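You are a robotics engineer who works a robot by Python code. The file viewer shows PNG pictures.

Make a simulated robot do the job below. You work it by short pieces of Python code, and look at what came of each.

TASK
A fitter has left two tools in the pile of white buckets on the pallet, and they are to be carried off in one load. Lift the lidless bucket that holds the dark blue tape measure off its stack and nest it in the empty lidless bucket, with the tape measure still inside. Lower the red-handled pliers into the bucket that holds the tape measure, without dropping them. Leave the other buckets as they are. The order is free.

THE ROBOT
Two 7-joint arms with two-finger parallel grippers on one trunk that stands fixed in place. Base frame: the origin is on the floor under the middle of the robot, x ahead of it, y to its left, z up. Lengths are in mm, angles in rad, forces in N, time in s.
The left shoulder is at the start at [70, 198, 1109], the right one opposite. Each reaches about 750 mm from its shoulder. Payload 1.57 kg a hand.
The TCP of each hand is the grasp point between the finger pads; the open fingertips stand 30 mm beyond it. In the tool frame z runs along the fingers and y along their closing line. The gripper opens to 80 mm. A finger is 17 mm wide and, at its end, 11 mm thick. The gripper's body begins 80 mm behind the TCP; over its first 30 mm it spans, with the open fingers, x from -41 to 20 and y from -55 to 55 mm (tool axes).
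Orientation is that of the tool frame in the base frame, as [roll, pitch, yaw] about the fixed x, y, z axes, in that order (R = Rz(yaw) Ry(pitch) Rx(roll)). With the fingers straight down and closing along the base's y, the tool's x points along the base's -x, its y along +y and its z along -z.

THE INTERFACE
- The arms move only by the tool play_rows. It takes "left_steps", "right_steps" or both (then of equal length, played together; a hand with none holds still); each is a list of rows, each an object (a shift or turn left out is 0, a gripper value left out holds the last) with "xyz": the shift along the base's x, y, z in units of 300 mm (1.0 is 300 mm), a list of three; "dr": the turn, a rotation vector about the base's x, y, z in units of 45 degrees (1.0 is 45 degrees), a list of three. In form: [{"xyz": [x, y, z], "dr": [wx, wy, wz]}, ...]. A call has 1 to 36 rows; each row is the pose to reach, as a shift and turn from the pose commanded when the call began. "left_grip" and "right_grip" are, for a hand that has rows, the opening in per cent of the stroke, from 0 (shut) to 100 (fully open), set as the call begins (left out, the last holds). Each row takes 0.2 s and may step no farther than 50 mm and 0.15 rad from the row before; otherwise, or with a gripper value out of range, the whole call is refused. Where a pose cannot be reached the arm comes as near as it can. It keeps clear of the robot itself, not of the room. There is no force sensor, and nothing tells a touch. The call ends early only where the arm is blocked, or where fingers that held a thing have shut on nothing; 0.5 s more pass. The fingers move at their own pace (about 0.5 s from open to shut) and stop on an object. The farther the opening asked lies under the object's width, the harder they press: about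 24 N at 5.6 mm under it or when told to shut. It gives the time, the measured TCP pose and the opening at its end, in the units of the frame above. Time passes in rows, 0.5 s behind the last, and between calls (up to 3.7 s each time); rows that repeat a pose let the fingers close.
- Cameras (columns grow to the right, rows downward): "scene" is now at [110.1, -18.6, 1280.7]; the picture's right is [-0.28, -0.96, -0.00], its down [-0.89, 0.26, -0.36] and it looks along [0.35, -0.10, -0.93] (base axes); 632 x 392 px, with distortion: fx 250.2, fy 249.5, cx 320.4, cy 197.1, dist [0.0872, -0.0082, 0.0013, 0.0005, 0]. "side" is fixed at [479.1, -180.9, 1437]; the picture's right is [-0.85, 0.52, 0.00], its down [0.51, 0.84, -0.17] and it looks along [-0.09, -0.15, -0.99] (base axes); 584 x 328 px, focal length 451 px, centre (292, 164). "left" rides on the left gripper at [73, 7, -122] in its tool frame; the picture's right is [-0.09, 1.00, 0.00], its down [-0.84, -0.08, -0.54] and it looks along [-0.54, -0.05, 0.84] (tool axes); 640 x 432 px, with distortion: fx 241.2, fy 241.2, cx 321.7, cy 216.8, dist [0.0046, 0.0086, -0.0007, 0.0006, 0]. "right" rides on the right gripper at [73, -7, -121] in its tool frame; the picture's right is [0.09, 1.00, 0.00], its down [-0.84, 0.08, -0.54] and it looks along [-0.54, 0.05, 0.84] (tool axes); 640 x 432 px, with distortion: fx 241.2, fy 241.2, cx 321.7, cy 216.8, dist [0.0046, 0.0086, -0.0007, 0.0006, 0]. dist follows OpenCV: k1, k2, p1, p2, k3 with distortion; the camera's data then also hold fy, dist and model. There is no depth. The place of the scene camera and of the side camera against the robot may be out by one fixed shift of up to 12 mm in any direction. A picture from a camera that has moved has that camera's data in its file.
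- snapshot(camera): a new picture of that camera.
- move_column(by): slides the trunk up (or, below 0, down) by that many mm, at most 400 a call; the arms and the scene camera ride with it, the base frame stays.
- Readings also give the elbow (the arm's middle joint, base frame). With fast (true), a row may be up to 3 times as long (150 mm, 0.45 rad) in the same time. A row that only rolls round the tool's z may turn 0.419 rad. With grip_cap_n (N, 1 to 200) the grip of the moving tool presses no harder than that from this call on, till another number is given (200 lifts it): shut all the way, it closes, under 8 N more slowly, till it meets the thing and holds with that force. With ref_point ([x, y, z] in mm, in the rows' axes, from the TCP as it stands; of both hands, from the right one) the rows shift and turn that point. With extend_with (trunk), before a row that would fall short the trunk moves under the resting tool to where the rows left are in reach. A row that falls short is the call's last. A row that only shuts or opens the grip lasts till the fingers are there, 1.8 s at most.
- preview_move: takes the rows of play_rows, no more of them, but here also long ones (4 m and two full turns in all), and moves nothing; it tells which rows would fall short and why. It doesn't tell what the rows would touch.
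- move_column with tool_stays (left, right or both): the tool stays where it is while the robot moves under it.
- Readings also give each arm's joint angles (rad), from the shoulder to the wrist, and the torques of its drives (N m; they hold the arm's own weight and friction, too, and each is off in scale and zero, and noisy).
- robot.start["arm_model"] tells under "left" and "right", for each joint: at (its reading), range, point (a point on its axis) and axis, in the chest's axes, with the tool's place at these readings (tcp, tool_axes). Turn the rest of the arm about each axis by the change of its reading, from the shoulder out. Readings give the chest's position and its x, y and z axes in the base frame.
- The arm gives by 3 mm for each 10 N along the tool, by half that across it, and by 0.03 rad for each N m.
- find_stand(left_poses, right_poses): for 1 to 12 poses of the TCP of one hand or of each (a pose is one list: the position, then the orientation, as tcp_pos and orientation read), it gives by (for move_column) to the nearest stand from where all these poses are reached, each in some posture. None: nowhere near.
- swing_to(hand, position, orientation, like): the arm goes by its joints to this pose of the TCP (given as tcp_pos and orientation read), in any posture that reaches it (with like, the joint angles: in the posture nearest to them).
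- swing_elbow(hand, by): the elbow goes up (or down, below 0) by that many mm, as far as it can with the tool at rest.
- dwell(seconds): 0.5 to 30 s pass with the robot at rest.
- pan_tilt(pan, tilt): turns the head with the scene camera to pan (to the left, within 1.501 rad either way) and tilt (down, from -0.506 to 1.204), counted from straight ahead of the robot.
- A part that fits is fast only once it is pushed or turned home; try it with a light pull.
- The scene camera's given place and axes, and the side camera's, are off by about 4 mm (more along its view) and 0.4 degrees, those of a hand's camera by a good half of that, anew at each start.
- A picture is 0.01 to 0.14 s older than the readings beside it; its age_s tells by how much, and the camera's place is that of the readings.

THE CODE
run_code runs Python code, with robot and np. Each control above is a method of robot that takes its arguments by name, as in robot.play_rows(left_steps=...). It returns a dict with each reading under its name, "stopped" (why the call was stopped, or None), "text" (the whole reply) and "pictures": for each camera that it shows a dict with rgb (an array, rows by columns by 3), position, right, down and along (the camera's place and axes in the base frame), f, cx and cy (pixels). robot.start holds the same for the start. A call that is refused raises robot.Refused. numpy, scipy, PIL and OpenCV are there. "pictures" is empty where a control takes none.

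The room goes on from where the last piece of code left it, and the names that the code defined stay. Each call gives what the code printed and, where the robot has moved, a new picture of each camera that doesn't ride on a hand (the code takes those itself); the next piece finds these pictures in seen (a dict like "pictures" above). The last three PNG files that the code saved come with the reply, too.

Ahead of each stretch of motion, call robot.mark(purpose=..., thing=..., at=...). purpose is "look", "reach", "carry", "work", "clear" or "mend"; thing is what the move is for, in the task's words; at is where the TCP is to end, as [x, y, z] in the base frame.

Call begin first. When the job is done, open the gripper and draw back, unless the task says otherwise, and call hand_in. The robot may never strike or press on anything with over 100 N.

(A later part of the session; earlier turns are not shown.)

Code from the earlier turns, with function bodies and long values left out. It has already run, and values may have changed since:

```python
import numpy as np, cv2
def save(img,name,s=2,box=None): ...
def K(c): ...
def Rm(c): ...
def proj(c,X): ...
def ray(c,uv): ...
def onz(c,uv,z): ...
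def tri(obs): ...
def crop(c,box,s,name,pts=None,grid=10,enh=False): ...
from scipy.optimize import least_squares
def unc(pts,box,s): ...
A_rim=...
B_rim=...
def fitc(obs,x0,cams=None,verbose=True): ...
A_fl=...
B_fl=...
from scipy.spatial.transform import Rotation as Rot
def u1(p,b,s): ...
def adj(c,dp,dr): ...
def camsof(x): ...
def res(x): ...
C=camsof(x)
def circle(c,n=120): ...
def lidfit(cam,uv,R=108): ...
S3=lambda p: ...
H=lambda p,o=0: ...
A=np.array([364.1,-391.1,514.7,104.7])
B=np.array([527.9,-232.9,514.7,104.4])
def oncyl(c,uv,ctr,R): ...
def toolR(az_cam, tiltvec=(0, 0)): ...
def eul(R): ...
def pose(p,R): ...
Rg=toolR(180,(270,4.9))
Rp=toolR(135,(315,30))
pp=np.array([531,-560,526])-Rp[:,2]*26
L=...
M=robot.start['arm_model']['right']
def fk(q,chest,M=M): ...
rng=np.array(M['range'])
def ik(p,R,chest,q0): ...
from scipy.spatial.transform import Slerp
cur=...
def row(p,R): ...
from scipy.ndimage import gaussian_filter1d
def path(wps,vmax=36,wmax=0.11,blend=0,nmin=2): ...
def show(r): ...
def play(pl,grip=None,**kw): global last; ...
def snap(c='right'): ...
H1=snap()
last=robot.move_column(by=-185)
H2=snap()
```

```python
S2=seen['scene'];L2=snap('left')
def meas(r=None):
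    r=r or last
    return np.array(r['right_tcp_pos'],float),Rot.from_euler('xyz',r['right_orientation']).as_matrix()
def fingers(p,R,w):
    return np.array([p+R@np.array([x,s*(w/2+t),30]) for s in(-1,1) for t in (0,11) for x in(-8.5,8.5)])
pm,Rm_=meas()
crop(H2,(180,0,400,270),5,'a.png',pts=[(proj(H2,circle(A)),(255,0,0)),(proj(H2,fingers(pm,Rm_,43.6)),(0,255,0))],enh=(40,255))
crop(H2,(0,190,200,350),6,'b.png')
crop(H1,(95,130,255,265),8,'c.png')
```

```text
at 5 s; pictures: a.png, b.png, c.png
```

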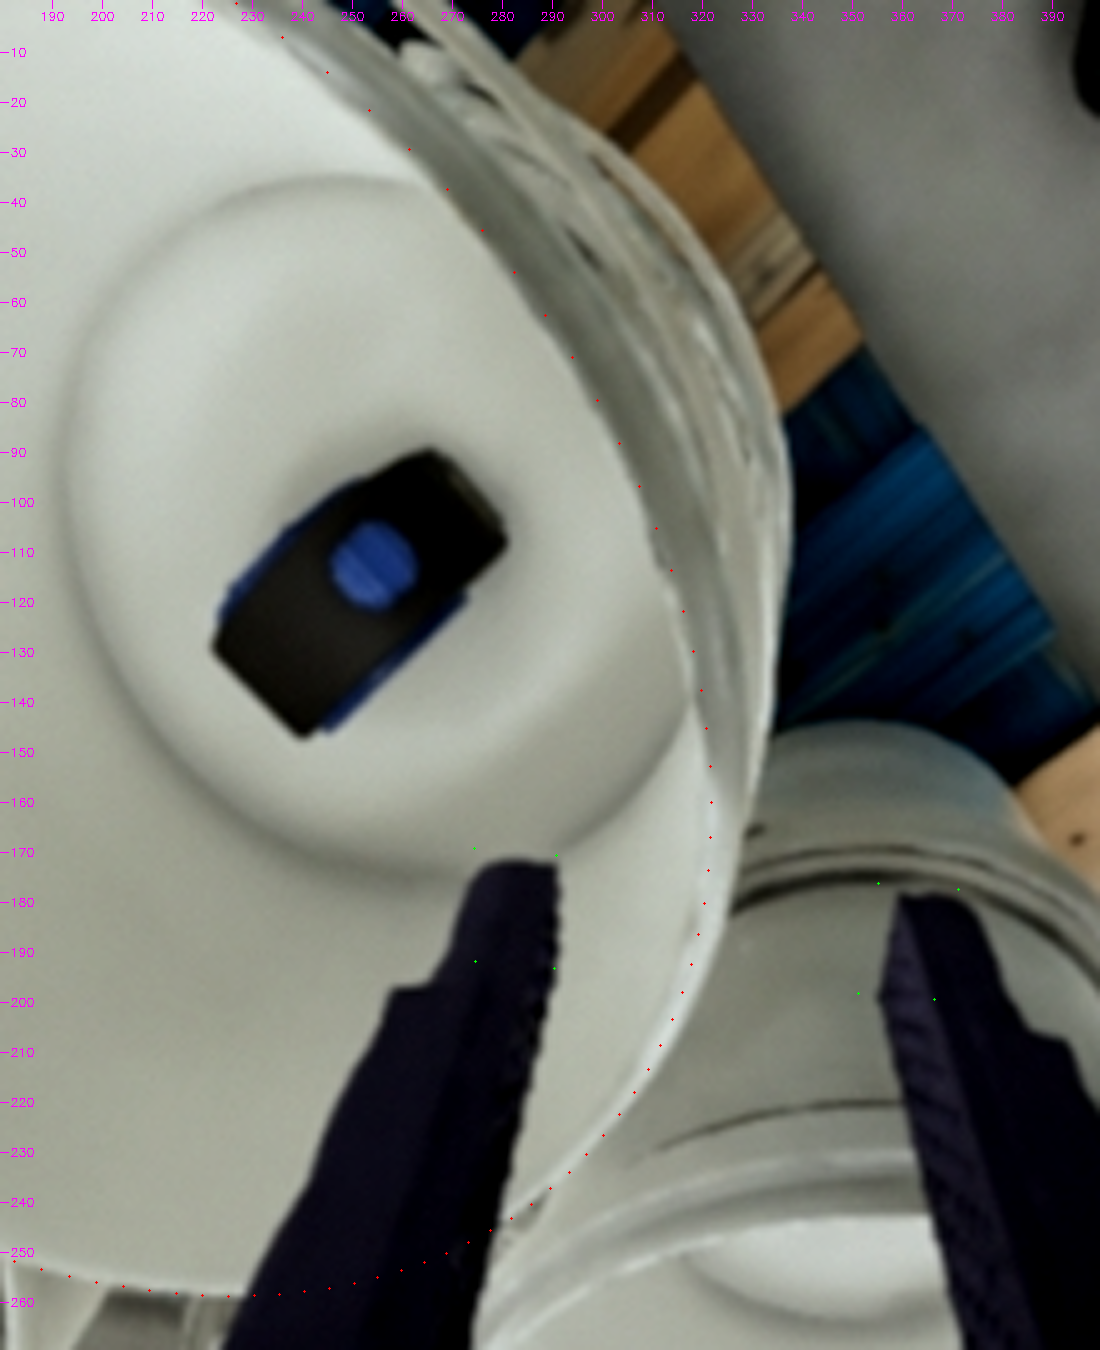

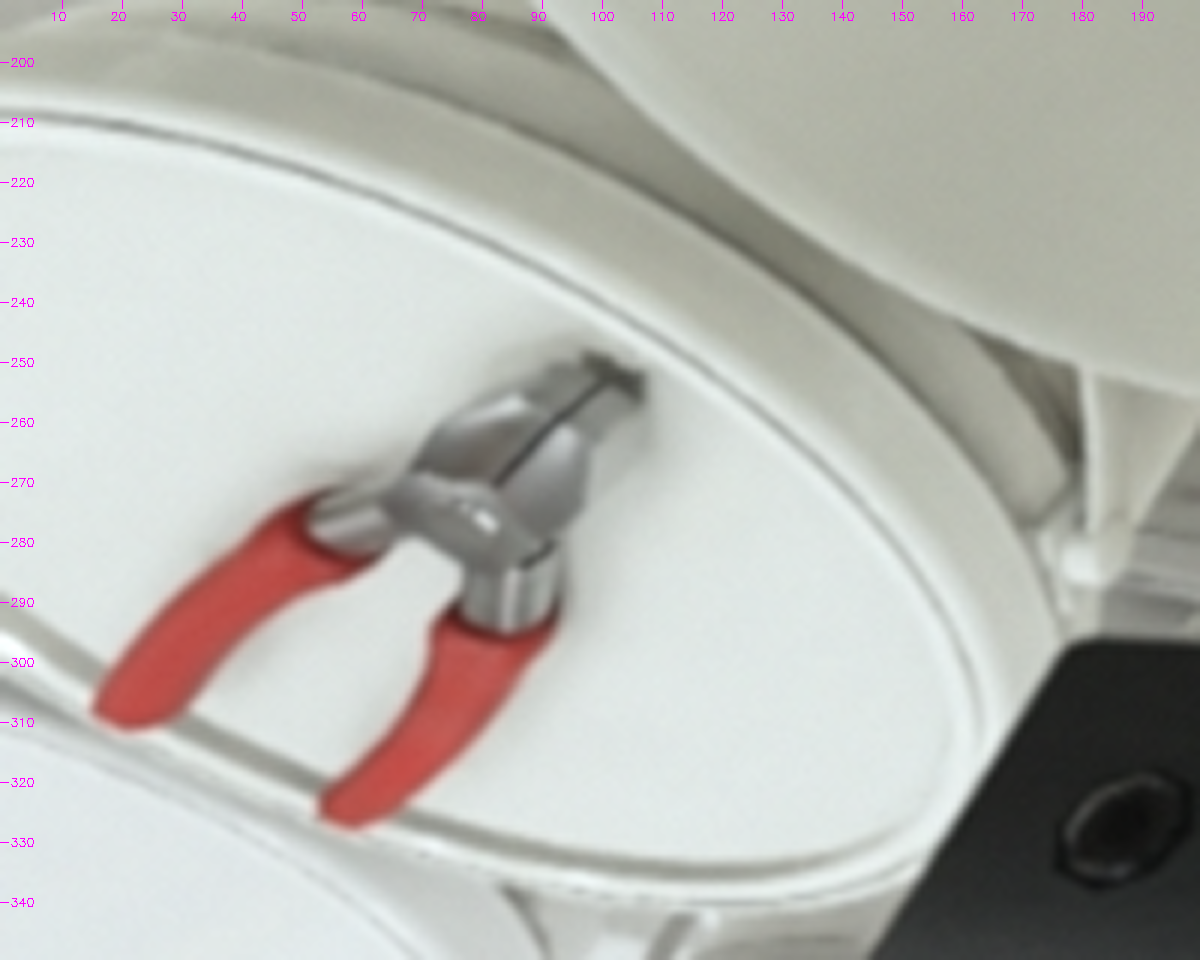

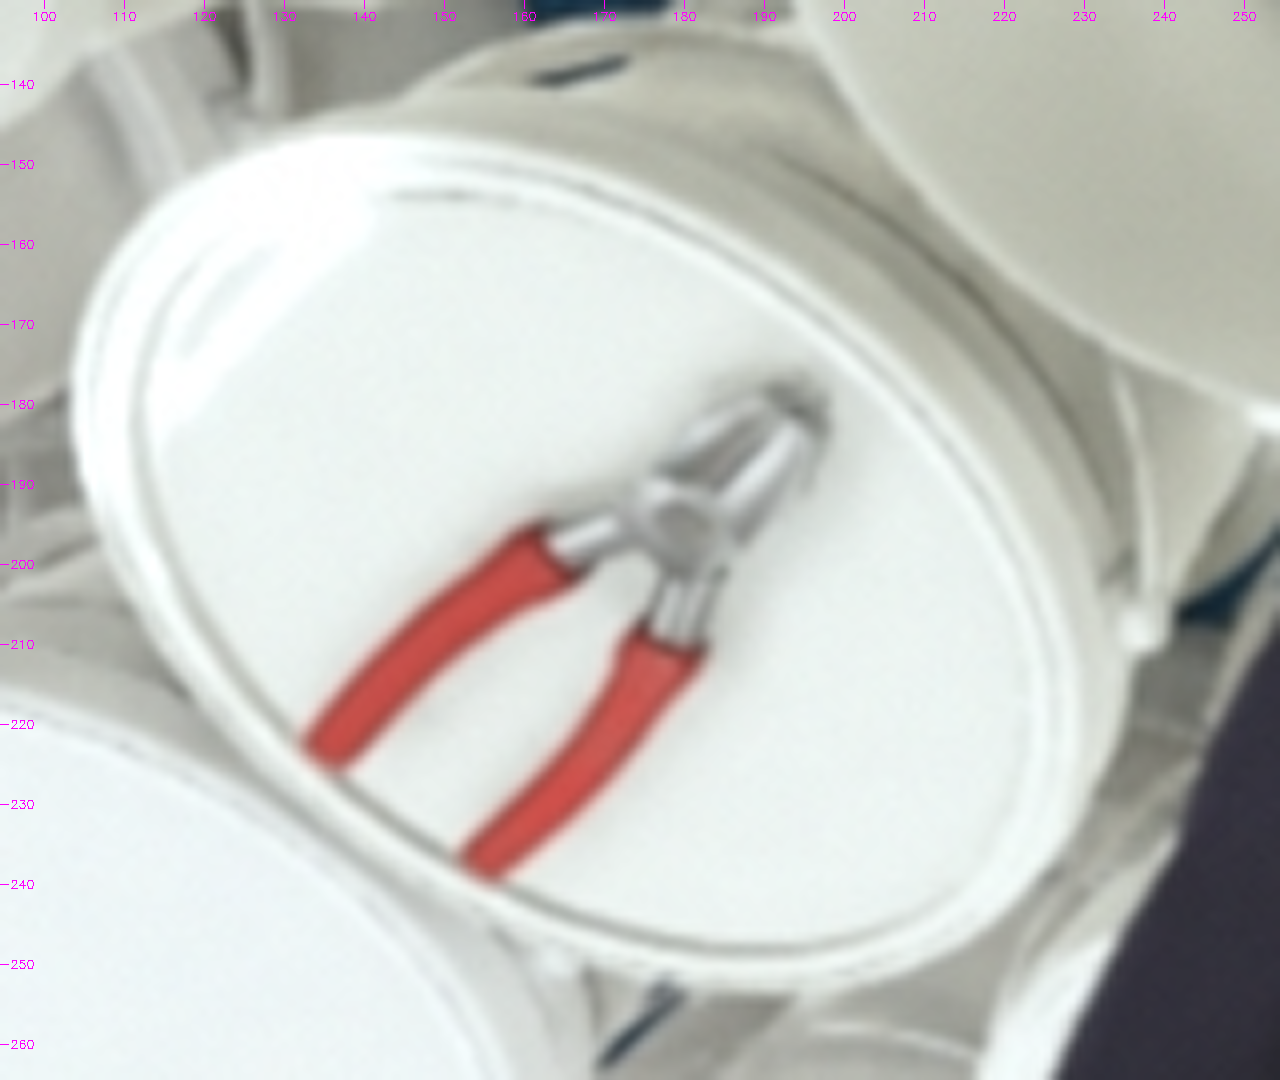

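```python
cur['p']=np.array([362.9,-282.0,566.3])
robot.mark(purpose='reach',thing='lidless bucket that holds the tape measure',at=[364,-287.5,510])
play(path([([364.5,-287.7,510],Rg)],vmax=25))
H3=snap()
play([(cur['p'],cur['R'])],grip=0)
H4=snap()
save(np.vstack([crop(h,(0,0,640,432),2,None,pts=[(proj(h,circle(A)),(255,0,0)),(proj(h,circle(B)),(0,0,255))],grid=40) for h in (H3,H4)]),'a.png',1)
L4=snap('left');crop(L4,(0,60,320,380),4,'b.png',grid=20,pts=[(proj(L4,circle(A)),(255,0,0)),(proj(L4,circle(B)),(0,0,255))])
```

```text
{'stopped': None, 'time_s': 6.2, 'right_tcp_pos': [364.5, -287.8, 509.6], 'right_orientation': [-3.06, -0.001, 3.142], 'right_grip_width': 43.6, 'right_joint angles': [0.026, 0.946, -0.56, 2.03, 0.719, -1.515, 0.702], 'right_joint torques': [6.34, 4.92, 4.1, 3.59, -0.86, 0.01, -0.03], 'right_elbow': [99.0, -389.8, 765.1], "right joints allow a turn about the tool's z of": [3.142, -3.84], 'chest position': [1.1, -1.1, 923.8]}
{'stopped': None, 'time_s': 6.9, 'right_tcp_pos': [364.9, -287.8, 510.0], 'right_orientation': [-3.064, -0.005, 3.139], 'right_grip_width': 9.0, 'right_joint angles': [0.028, 0.946, -0.559, 2.028, 0.724, -1.517, 0.698], 'right_joint torques': [5.29, 5.74, 4.18, 3.47, -0.76, -0.27, -0.03], 'right_elbow': [99.0, -389.8, 765.1], "right joints allow a turn about the tool's z of": [3.142, -3.84], 'chest position': [1.1, -1.2, 923.8]}
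at 7 s; pictures: scene, side, a.png, b.png
```

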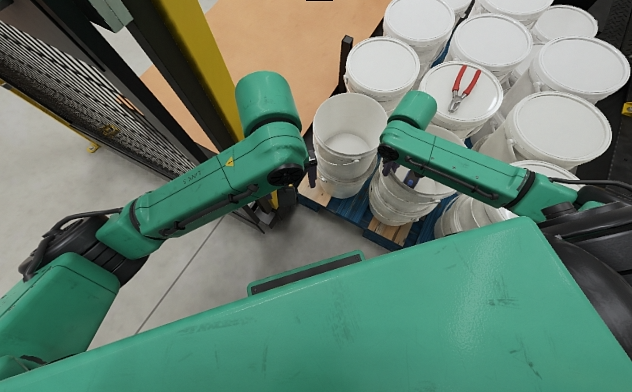

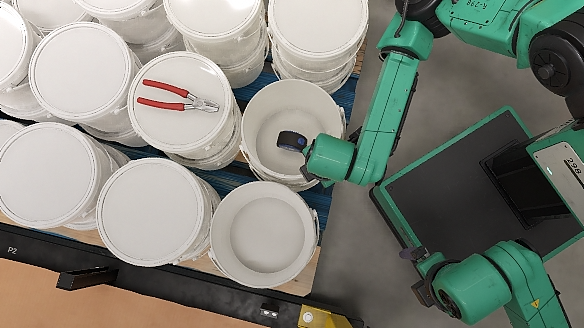

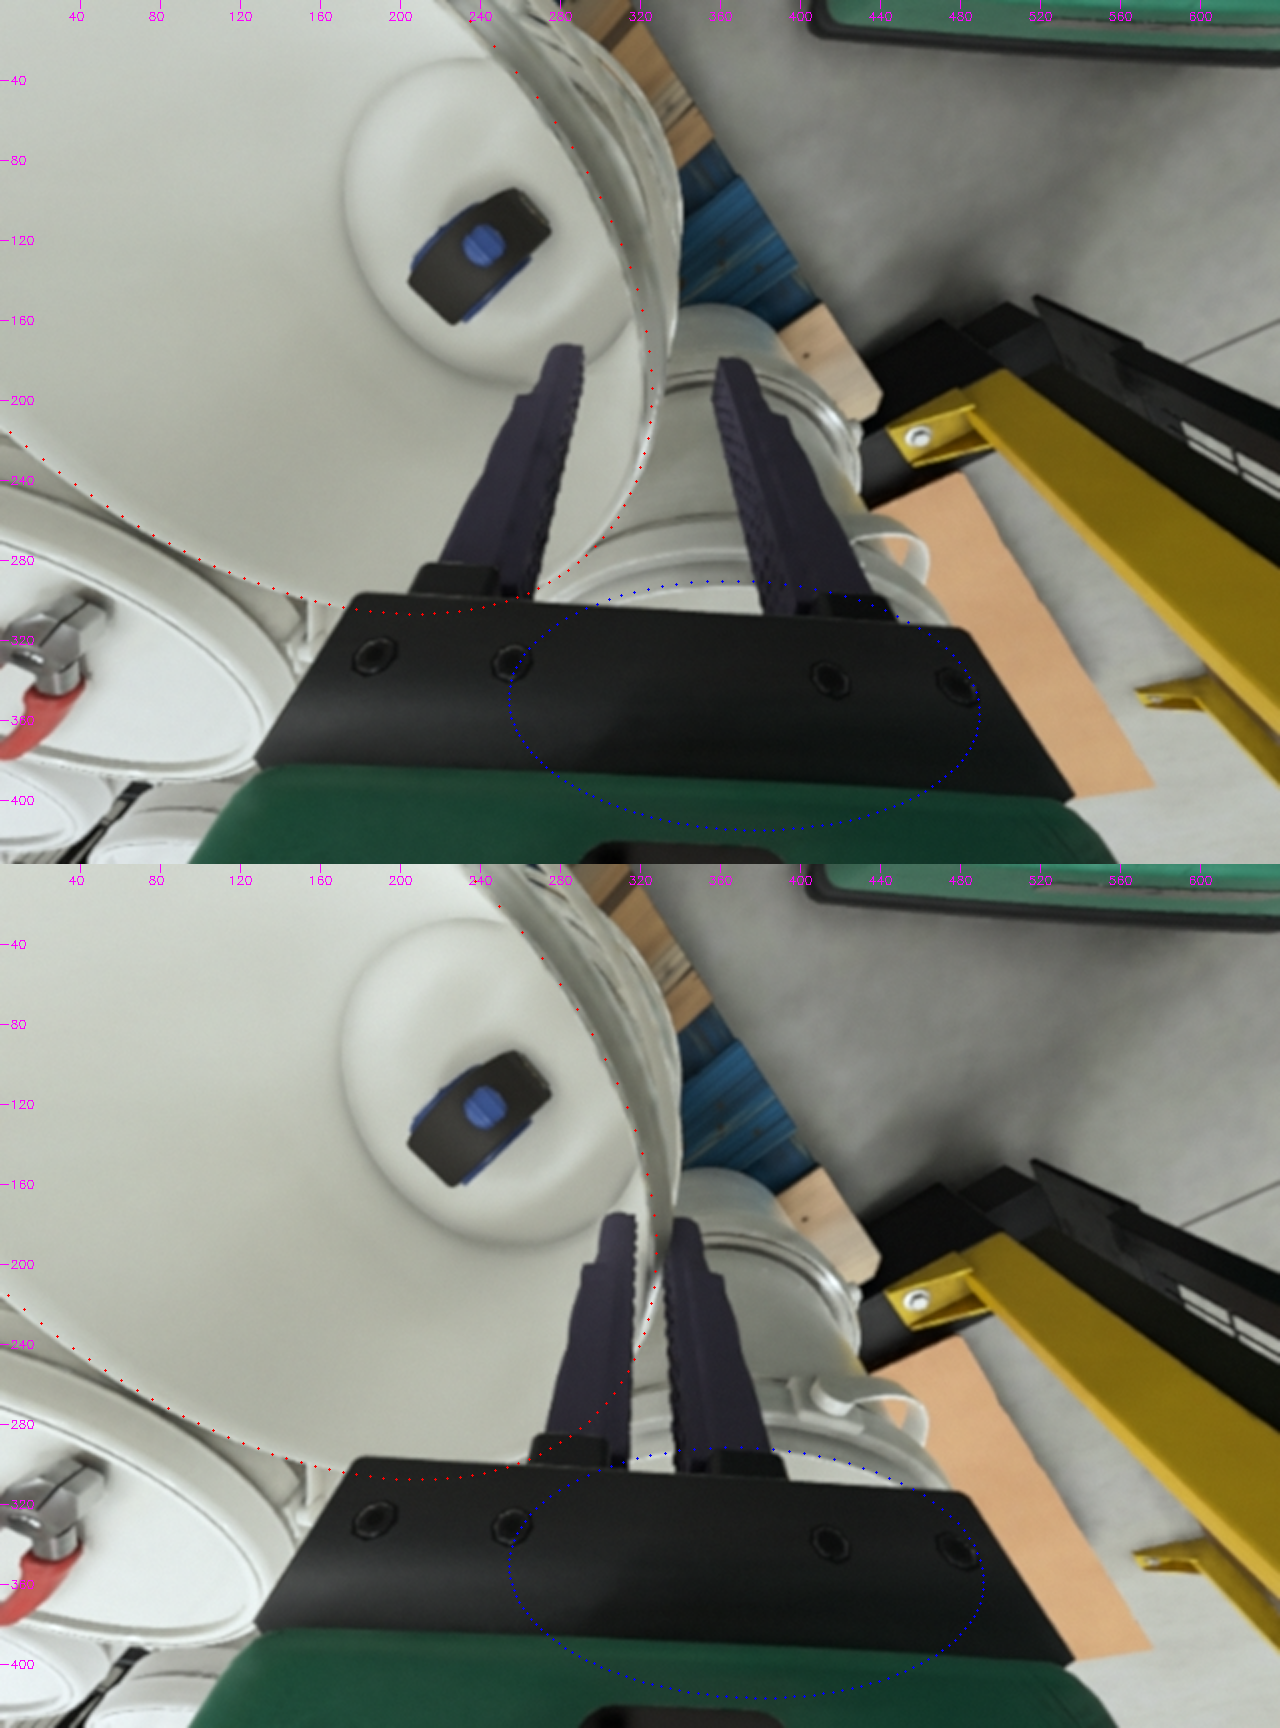

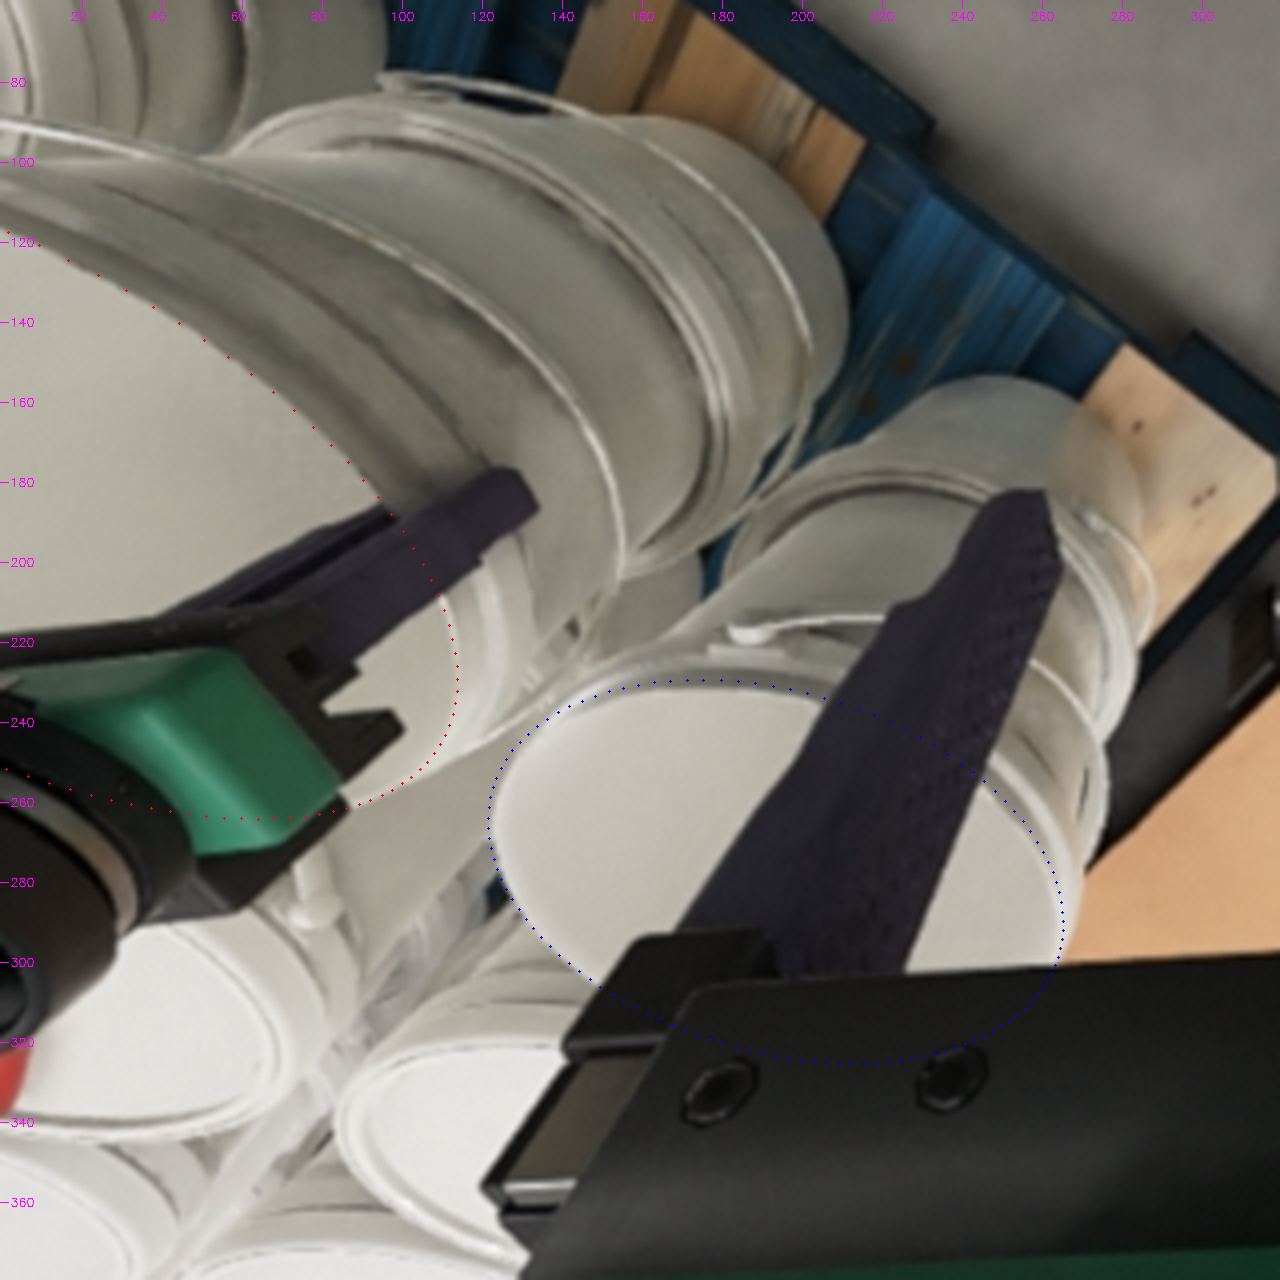

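```python
pg,Rgm=meas()
robot.mark(purpose='carry',thing='lidless bucket that holds the tape measure',at=[528,-130,545])
play(path([([364.5,-287.7,580],Rg)],vmax=20))
H5=snap();L5=snap('left')
A5=A+np.r_[meas()[0]-pg,0]
crop(H5,(0,0,640,432),2,'a.png',pts=[(proj(H5,circle(A5)),(255,0,0)),(proj(H5,circle(B)),(0,0,255))],grid=40)
crop(L5,(0,60,320,380),4,'b.png',grid=20,pts=[(proj(L5,circle(A5)),(255,0,0)),(proj(L5,circle(B)),(0,0,255))])
```

```text
{'stopped': None, 'time_s': 8.4, 'right_tcp_pos': [364.0, -288.7, 578.9], 'right_orientation': [-3.069, 0.002, -3.14], 'right_grip_width': 9.0, 'right_joint angles': [0.033, 1.04, -0.412, 2.217, 0.88, -1.67, 0.745], 'right_joint torques': [6.75, 6.83, 5.66, 3.8, -1.36, -0.37, -0.05], 'right_elbow': [101.5, -408.4, 790.2], "right joints allow a turn about the tool's z of": [2.618, -3.84], 'chest position': [2.8, -1.6, 924.3]}
at 8 s; pictures: scene, side, a.png, b.png
```

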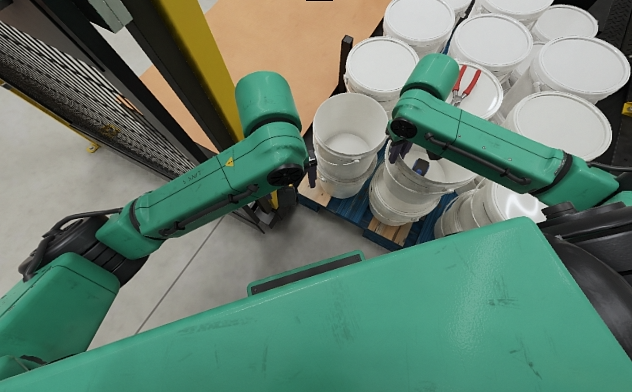

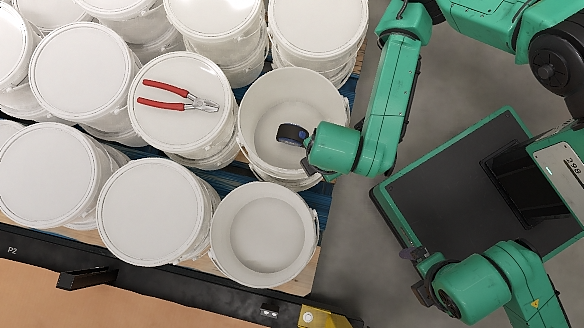

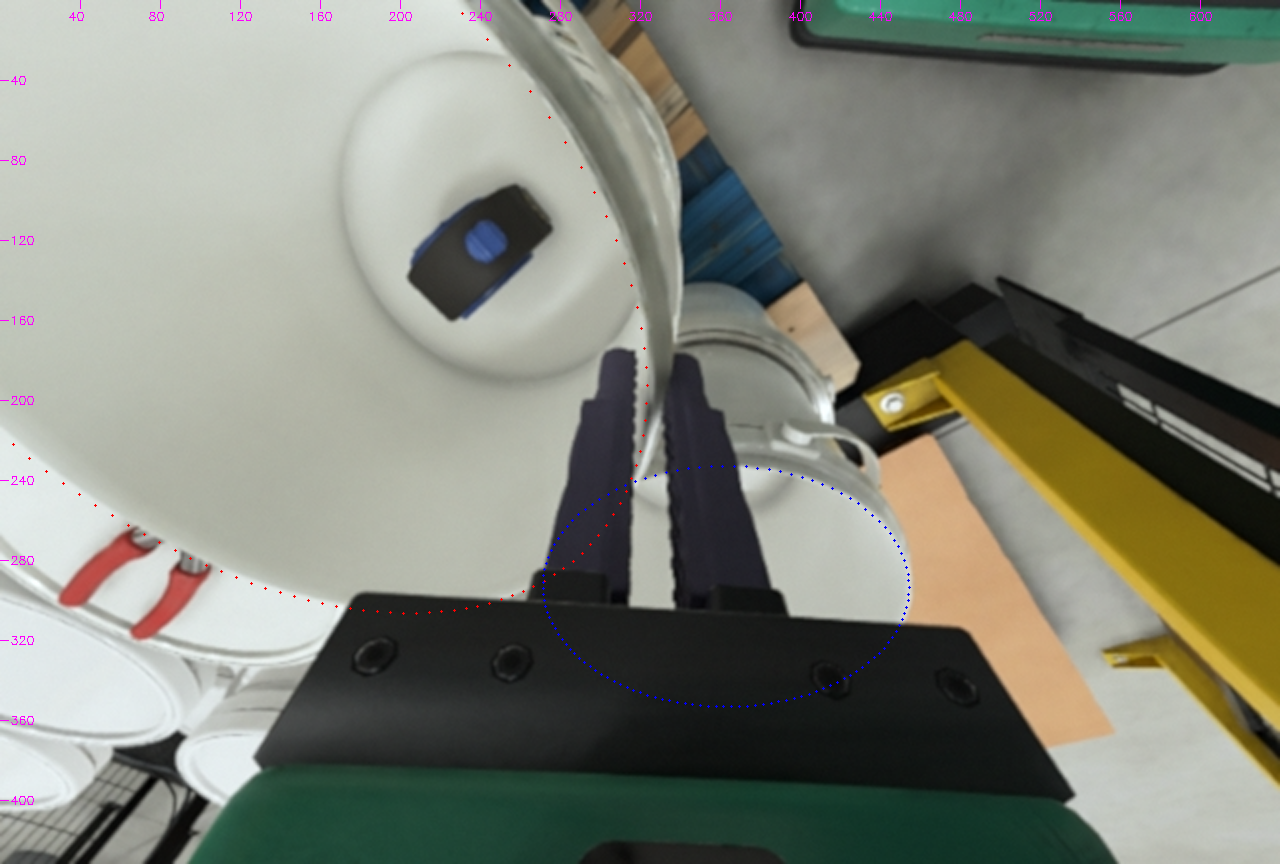

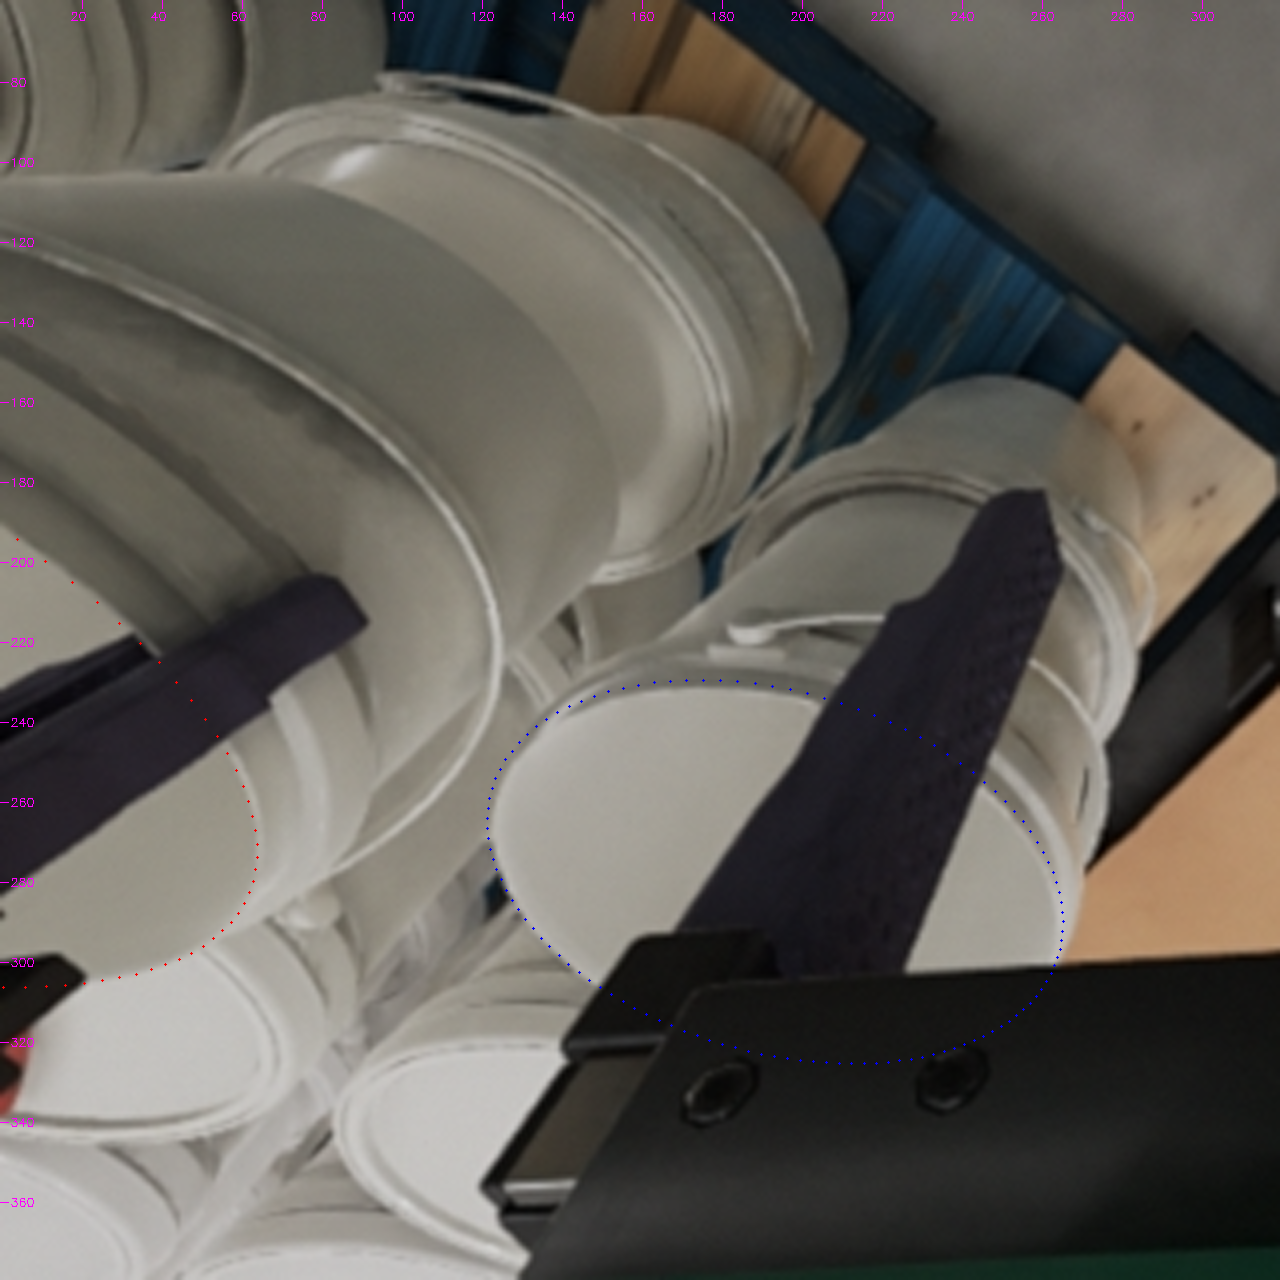

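```python
Rc=toolR(180,(270,5.5))
pl=path([([364.5,-287.7,722],Rc),([528.5,-128.9,722],Rc),([528.5,-128.9,650],Rc)],vmax=28,blend=18)
print(len(pl),robot.preview_move(right_steps=[row(*w) for w in pl])['text'])
pv=robot.preview_move(right_steps=[row(*w) for w in pl]+[row([528.5,-128.9,540],Rc)])['text']
if 'every row' in pv:
    play(pl)
    H6=snap();L6=snap('left');D6=snap('side');S6=snap('scene')
    A6=A+np.r_[meas()[0]-pg,0]
    crop(H6,(0,0,640,432),2,'a.png',pts=[(proj(H6,circle(A6)),(255,0,0)),(proj(H6,circle(B)),(0,0,255))],grid=40)
    crop(L6,(0,130,320,432),4,'b.png',grid=20,pts=[(proj(L6,circle(A6)),(255,0,0)),(proj(L6,circle(B)),(0,0,255))])
    crop(D6,(180,150,350,320),7,'c.png',pts=[(proj(C['side'],circle(A6)),(255,0,0)),(proj(C['side'],circle(B)),(0,0,255))])
else: print(pv)
```

```text
18 every row is in reach
{'stopped': None, 'time_s': 12.9, 'right_tcp_pos': [529.7, -132.0, 647.9], 'right_orientation': [-3.051, 0.001, 3.141], 'right_grip_width': 8.9, 'right_joint angles': [1.253, 0.501, -1.361, 1.482, 1.234, -1.669, 0.948], 'right_joint torques': [14.65, 0.32, 6.49, 1.85, -1.27, -0.59, -0.05], 'right_elbow': [292.2, -295.2, 857.7], "right joints allow a turn about the tool's z of": [2.094, -3.84], 'chest position': [4.1, -0.4, 922.3]}
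at 13 s; pictures: scene, side, a.png, b.png, c.png
```

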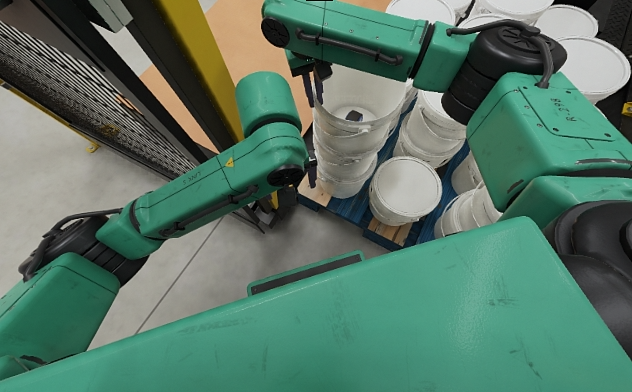

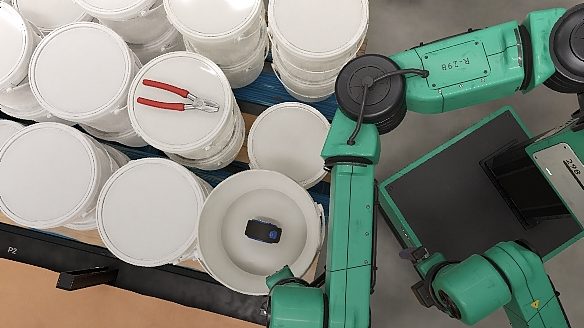

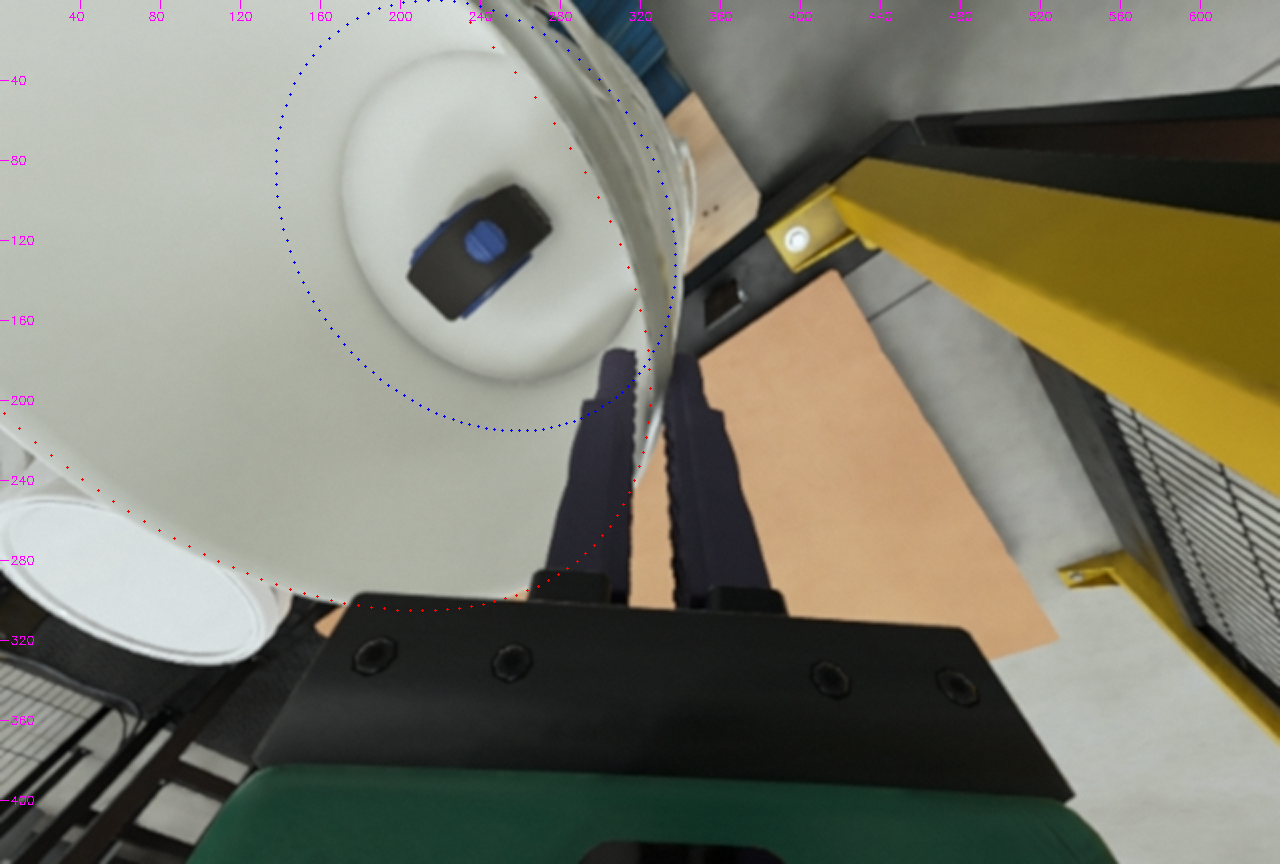

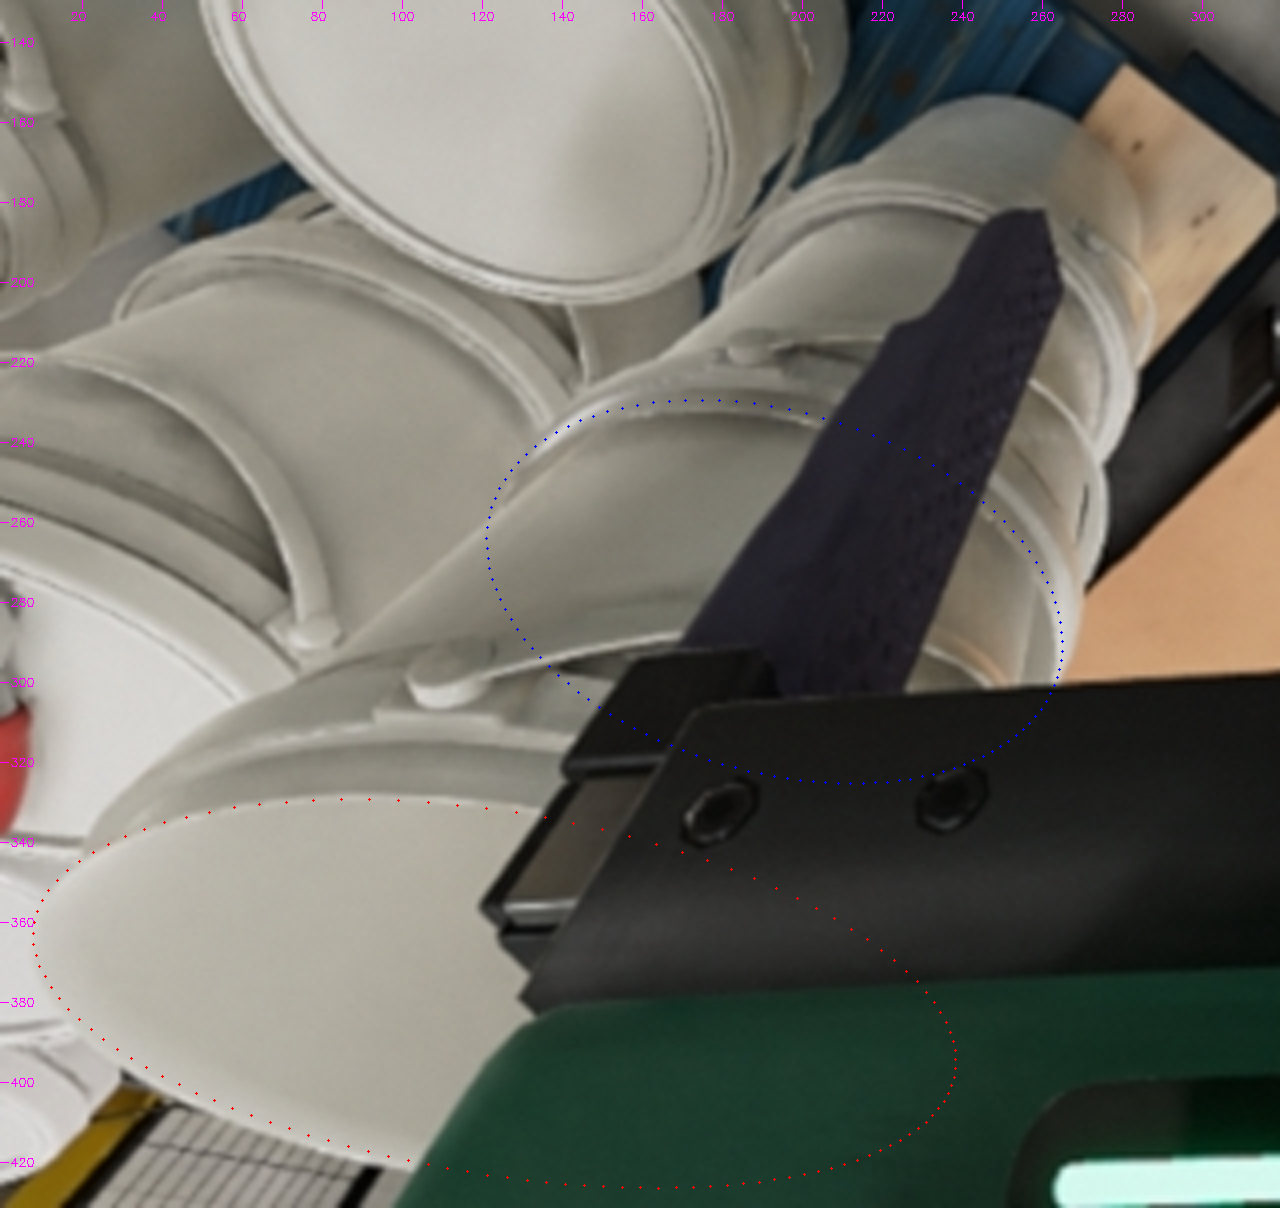

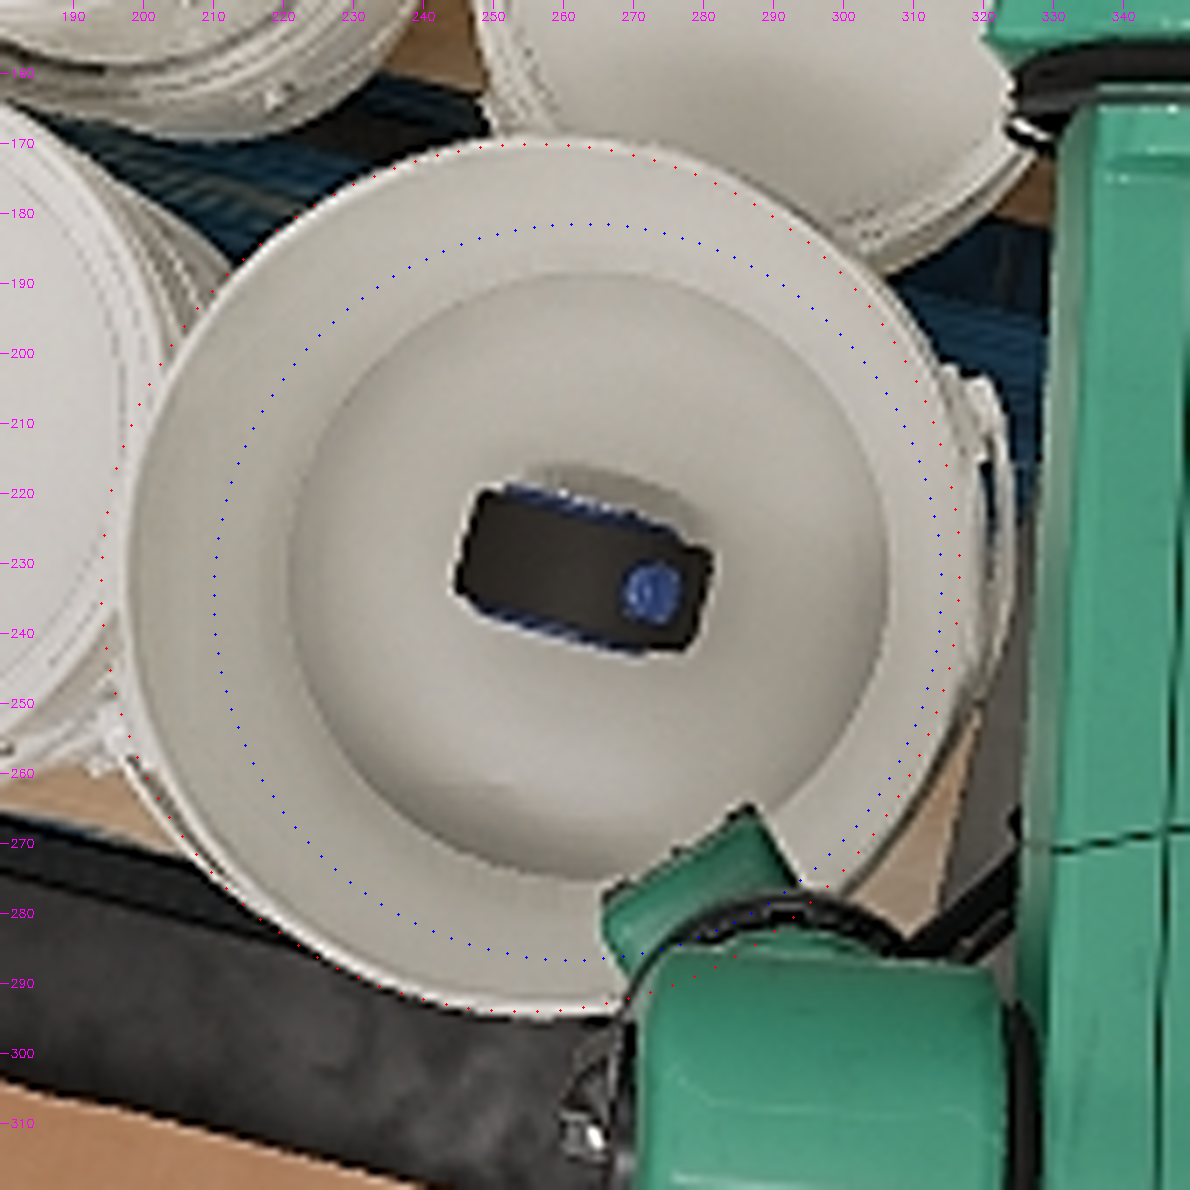

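```python
bD=(180,150)
rim6=unc([(560,140),(400,163),(290,222),(175,370),(128,520),(130,680),(215,865),(330,960),(530,1013),(880,845),(955,690),(972,560),(945,400),(860,272),(720,170)],bD,7)
fl6=unc([(590,270),(450,305),(340,410),(288,570),(325,720),(430,830),(570,879),(810,780),(872,680),(890,570),(850,420),(740,310)],bD,7)
def fitz(cam,uv,z):
    X=onz(cam,uv,z);r=least_squares(lambda c:np.hypot(X[:,0]-c[0],X[:,1]-c[1])-c[2],[*X.mean(0)[:2],100]);return r.x.round(1),np.std(r.fun).round(2)
dz=647.9-510
print('A rim now',fitz(C['side'],rim6,514.7+dz),'floor',fitz(C['side'],fl6,338+dz))
print('B rim',fitz(C['side'],B_rim['side'],514.7),'floor',fitz(C['side'],B_fl['side'],338))
print('A rim0',fitz(C['side'],A_rim['side'],514.7),'floor',fitz(C['side'],A_fl['side'],338))
print('tape',onz(C['side'],unc([(478,490),(715,548),(690,652),(450,595),(590,500),(560,638)],bD,7),338+dz+30).round(0))
crop(L6,(100,190,300,320),7,'a.png',enh=(70,230))
crop(S6,(290,50,420,210),8,'b.png',enh=(40,240))
```

```text
A rim now (array([ 525.2, -233.8,  105.1]), np.float64(1.04)) floor (array([ 524.2, -236.8,   90. ]), np.float64(0.36))
B rim (array([ 527.8, -232.7,  105.2]), np.float64(0.75)) floor (array([ 527.9, -233.6,   90. ]), np.float64(0.46))
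A rim0 (array([ 364.8, -390.9,  104.6]), np.float64(0.94)) floor (array([ 362.6, -392.3,   90.2]), np.float64(0.7))
tape [[ 539. -272.  506.]
 [ 489. -221.  506.]
 [ 511. -200.  506.]
 [ 561. -250.  506.]
 [ 513. -252.  506.]
 [ 540. -223.  506.]]
at 13 s; pictures: a.png, b.png
```

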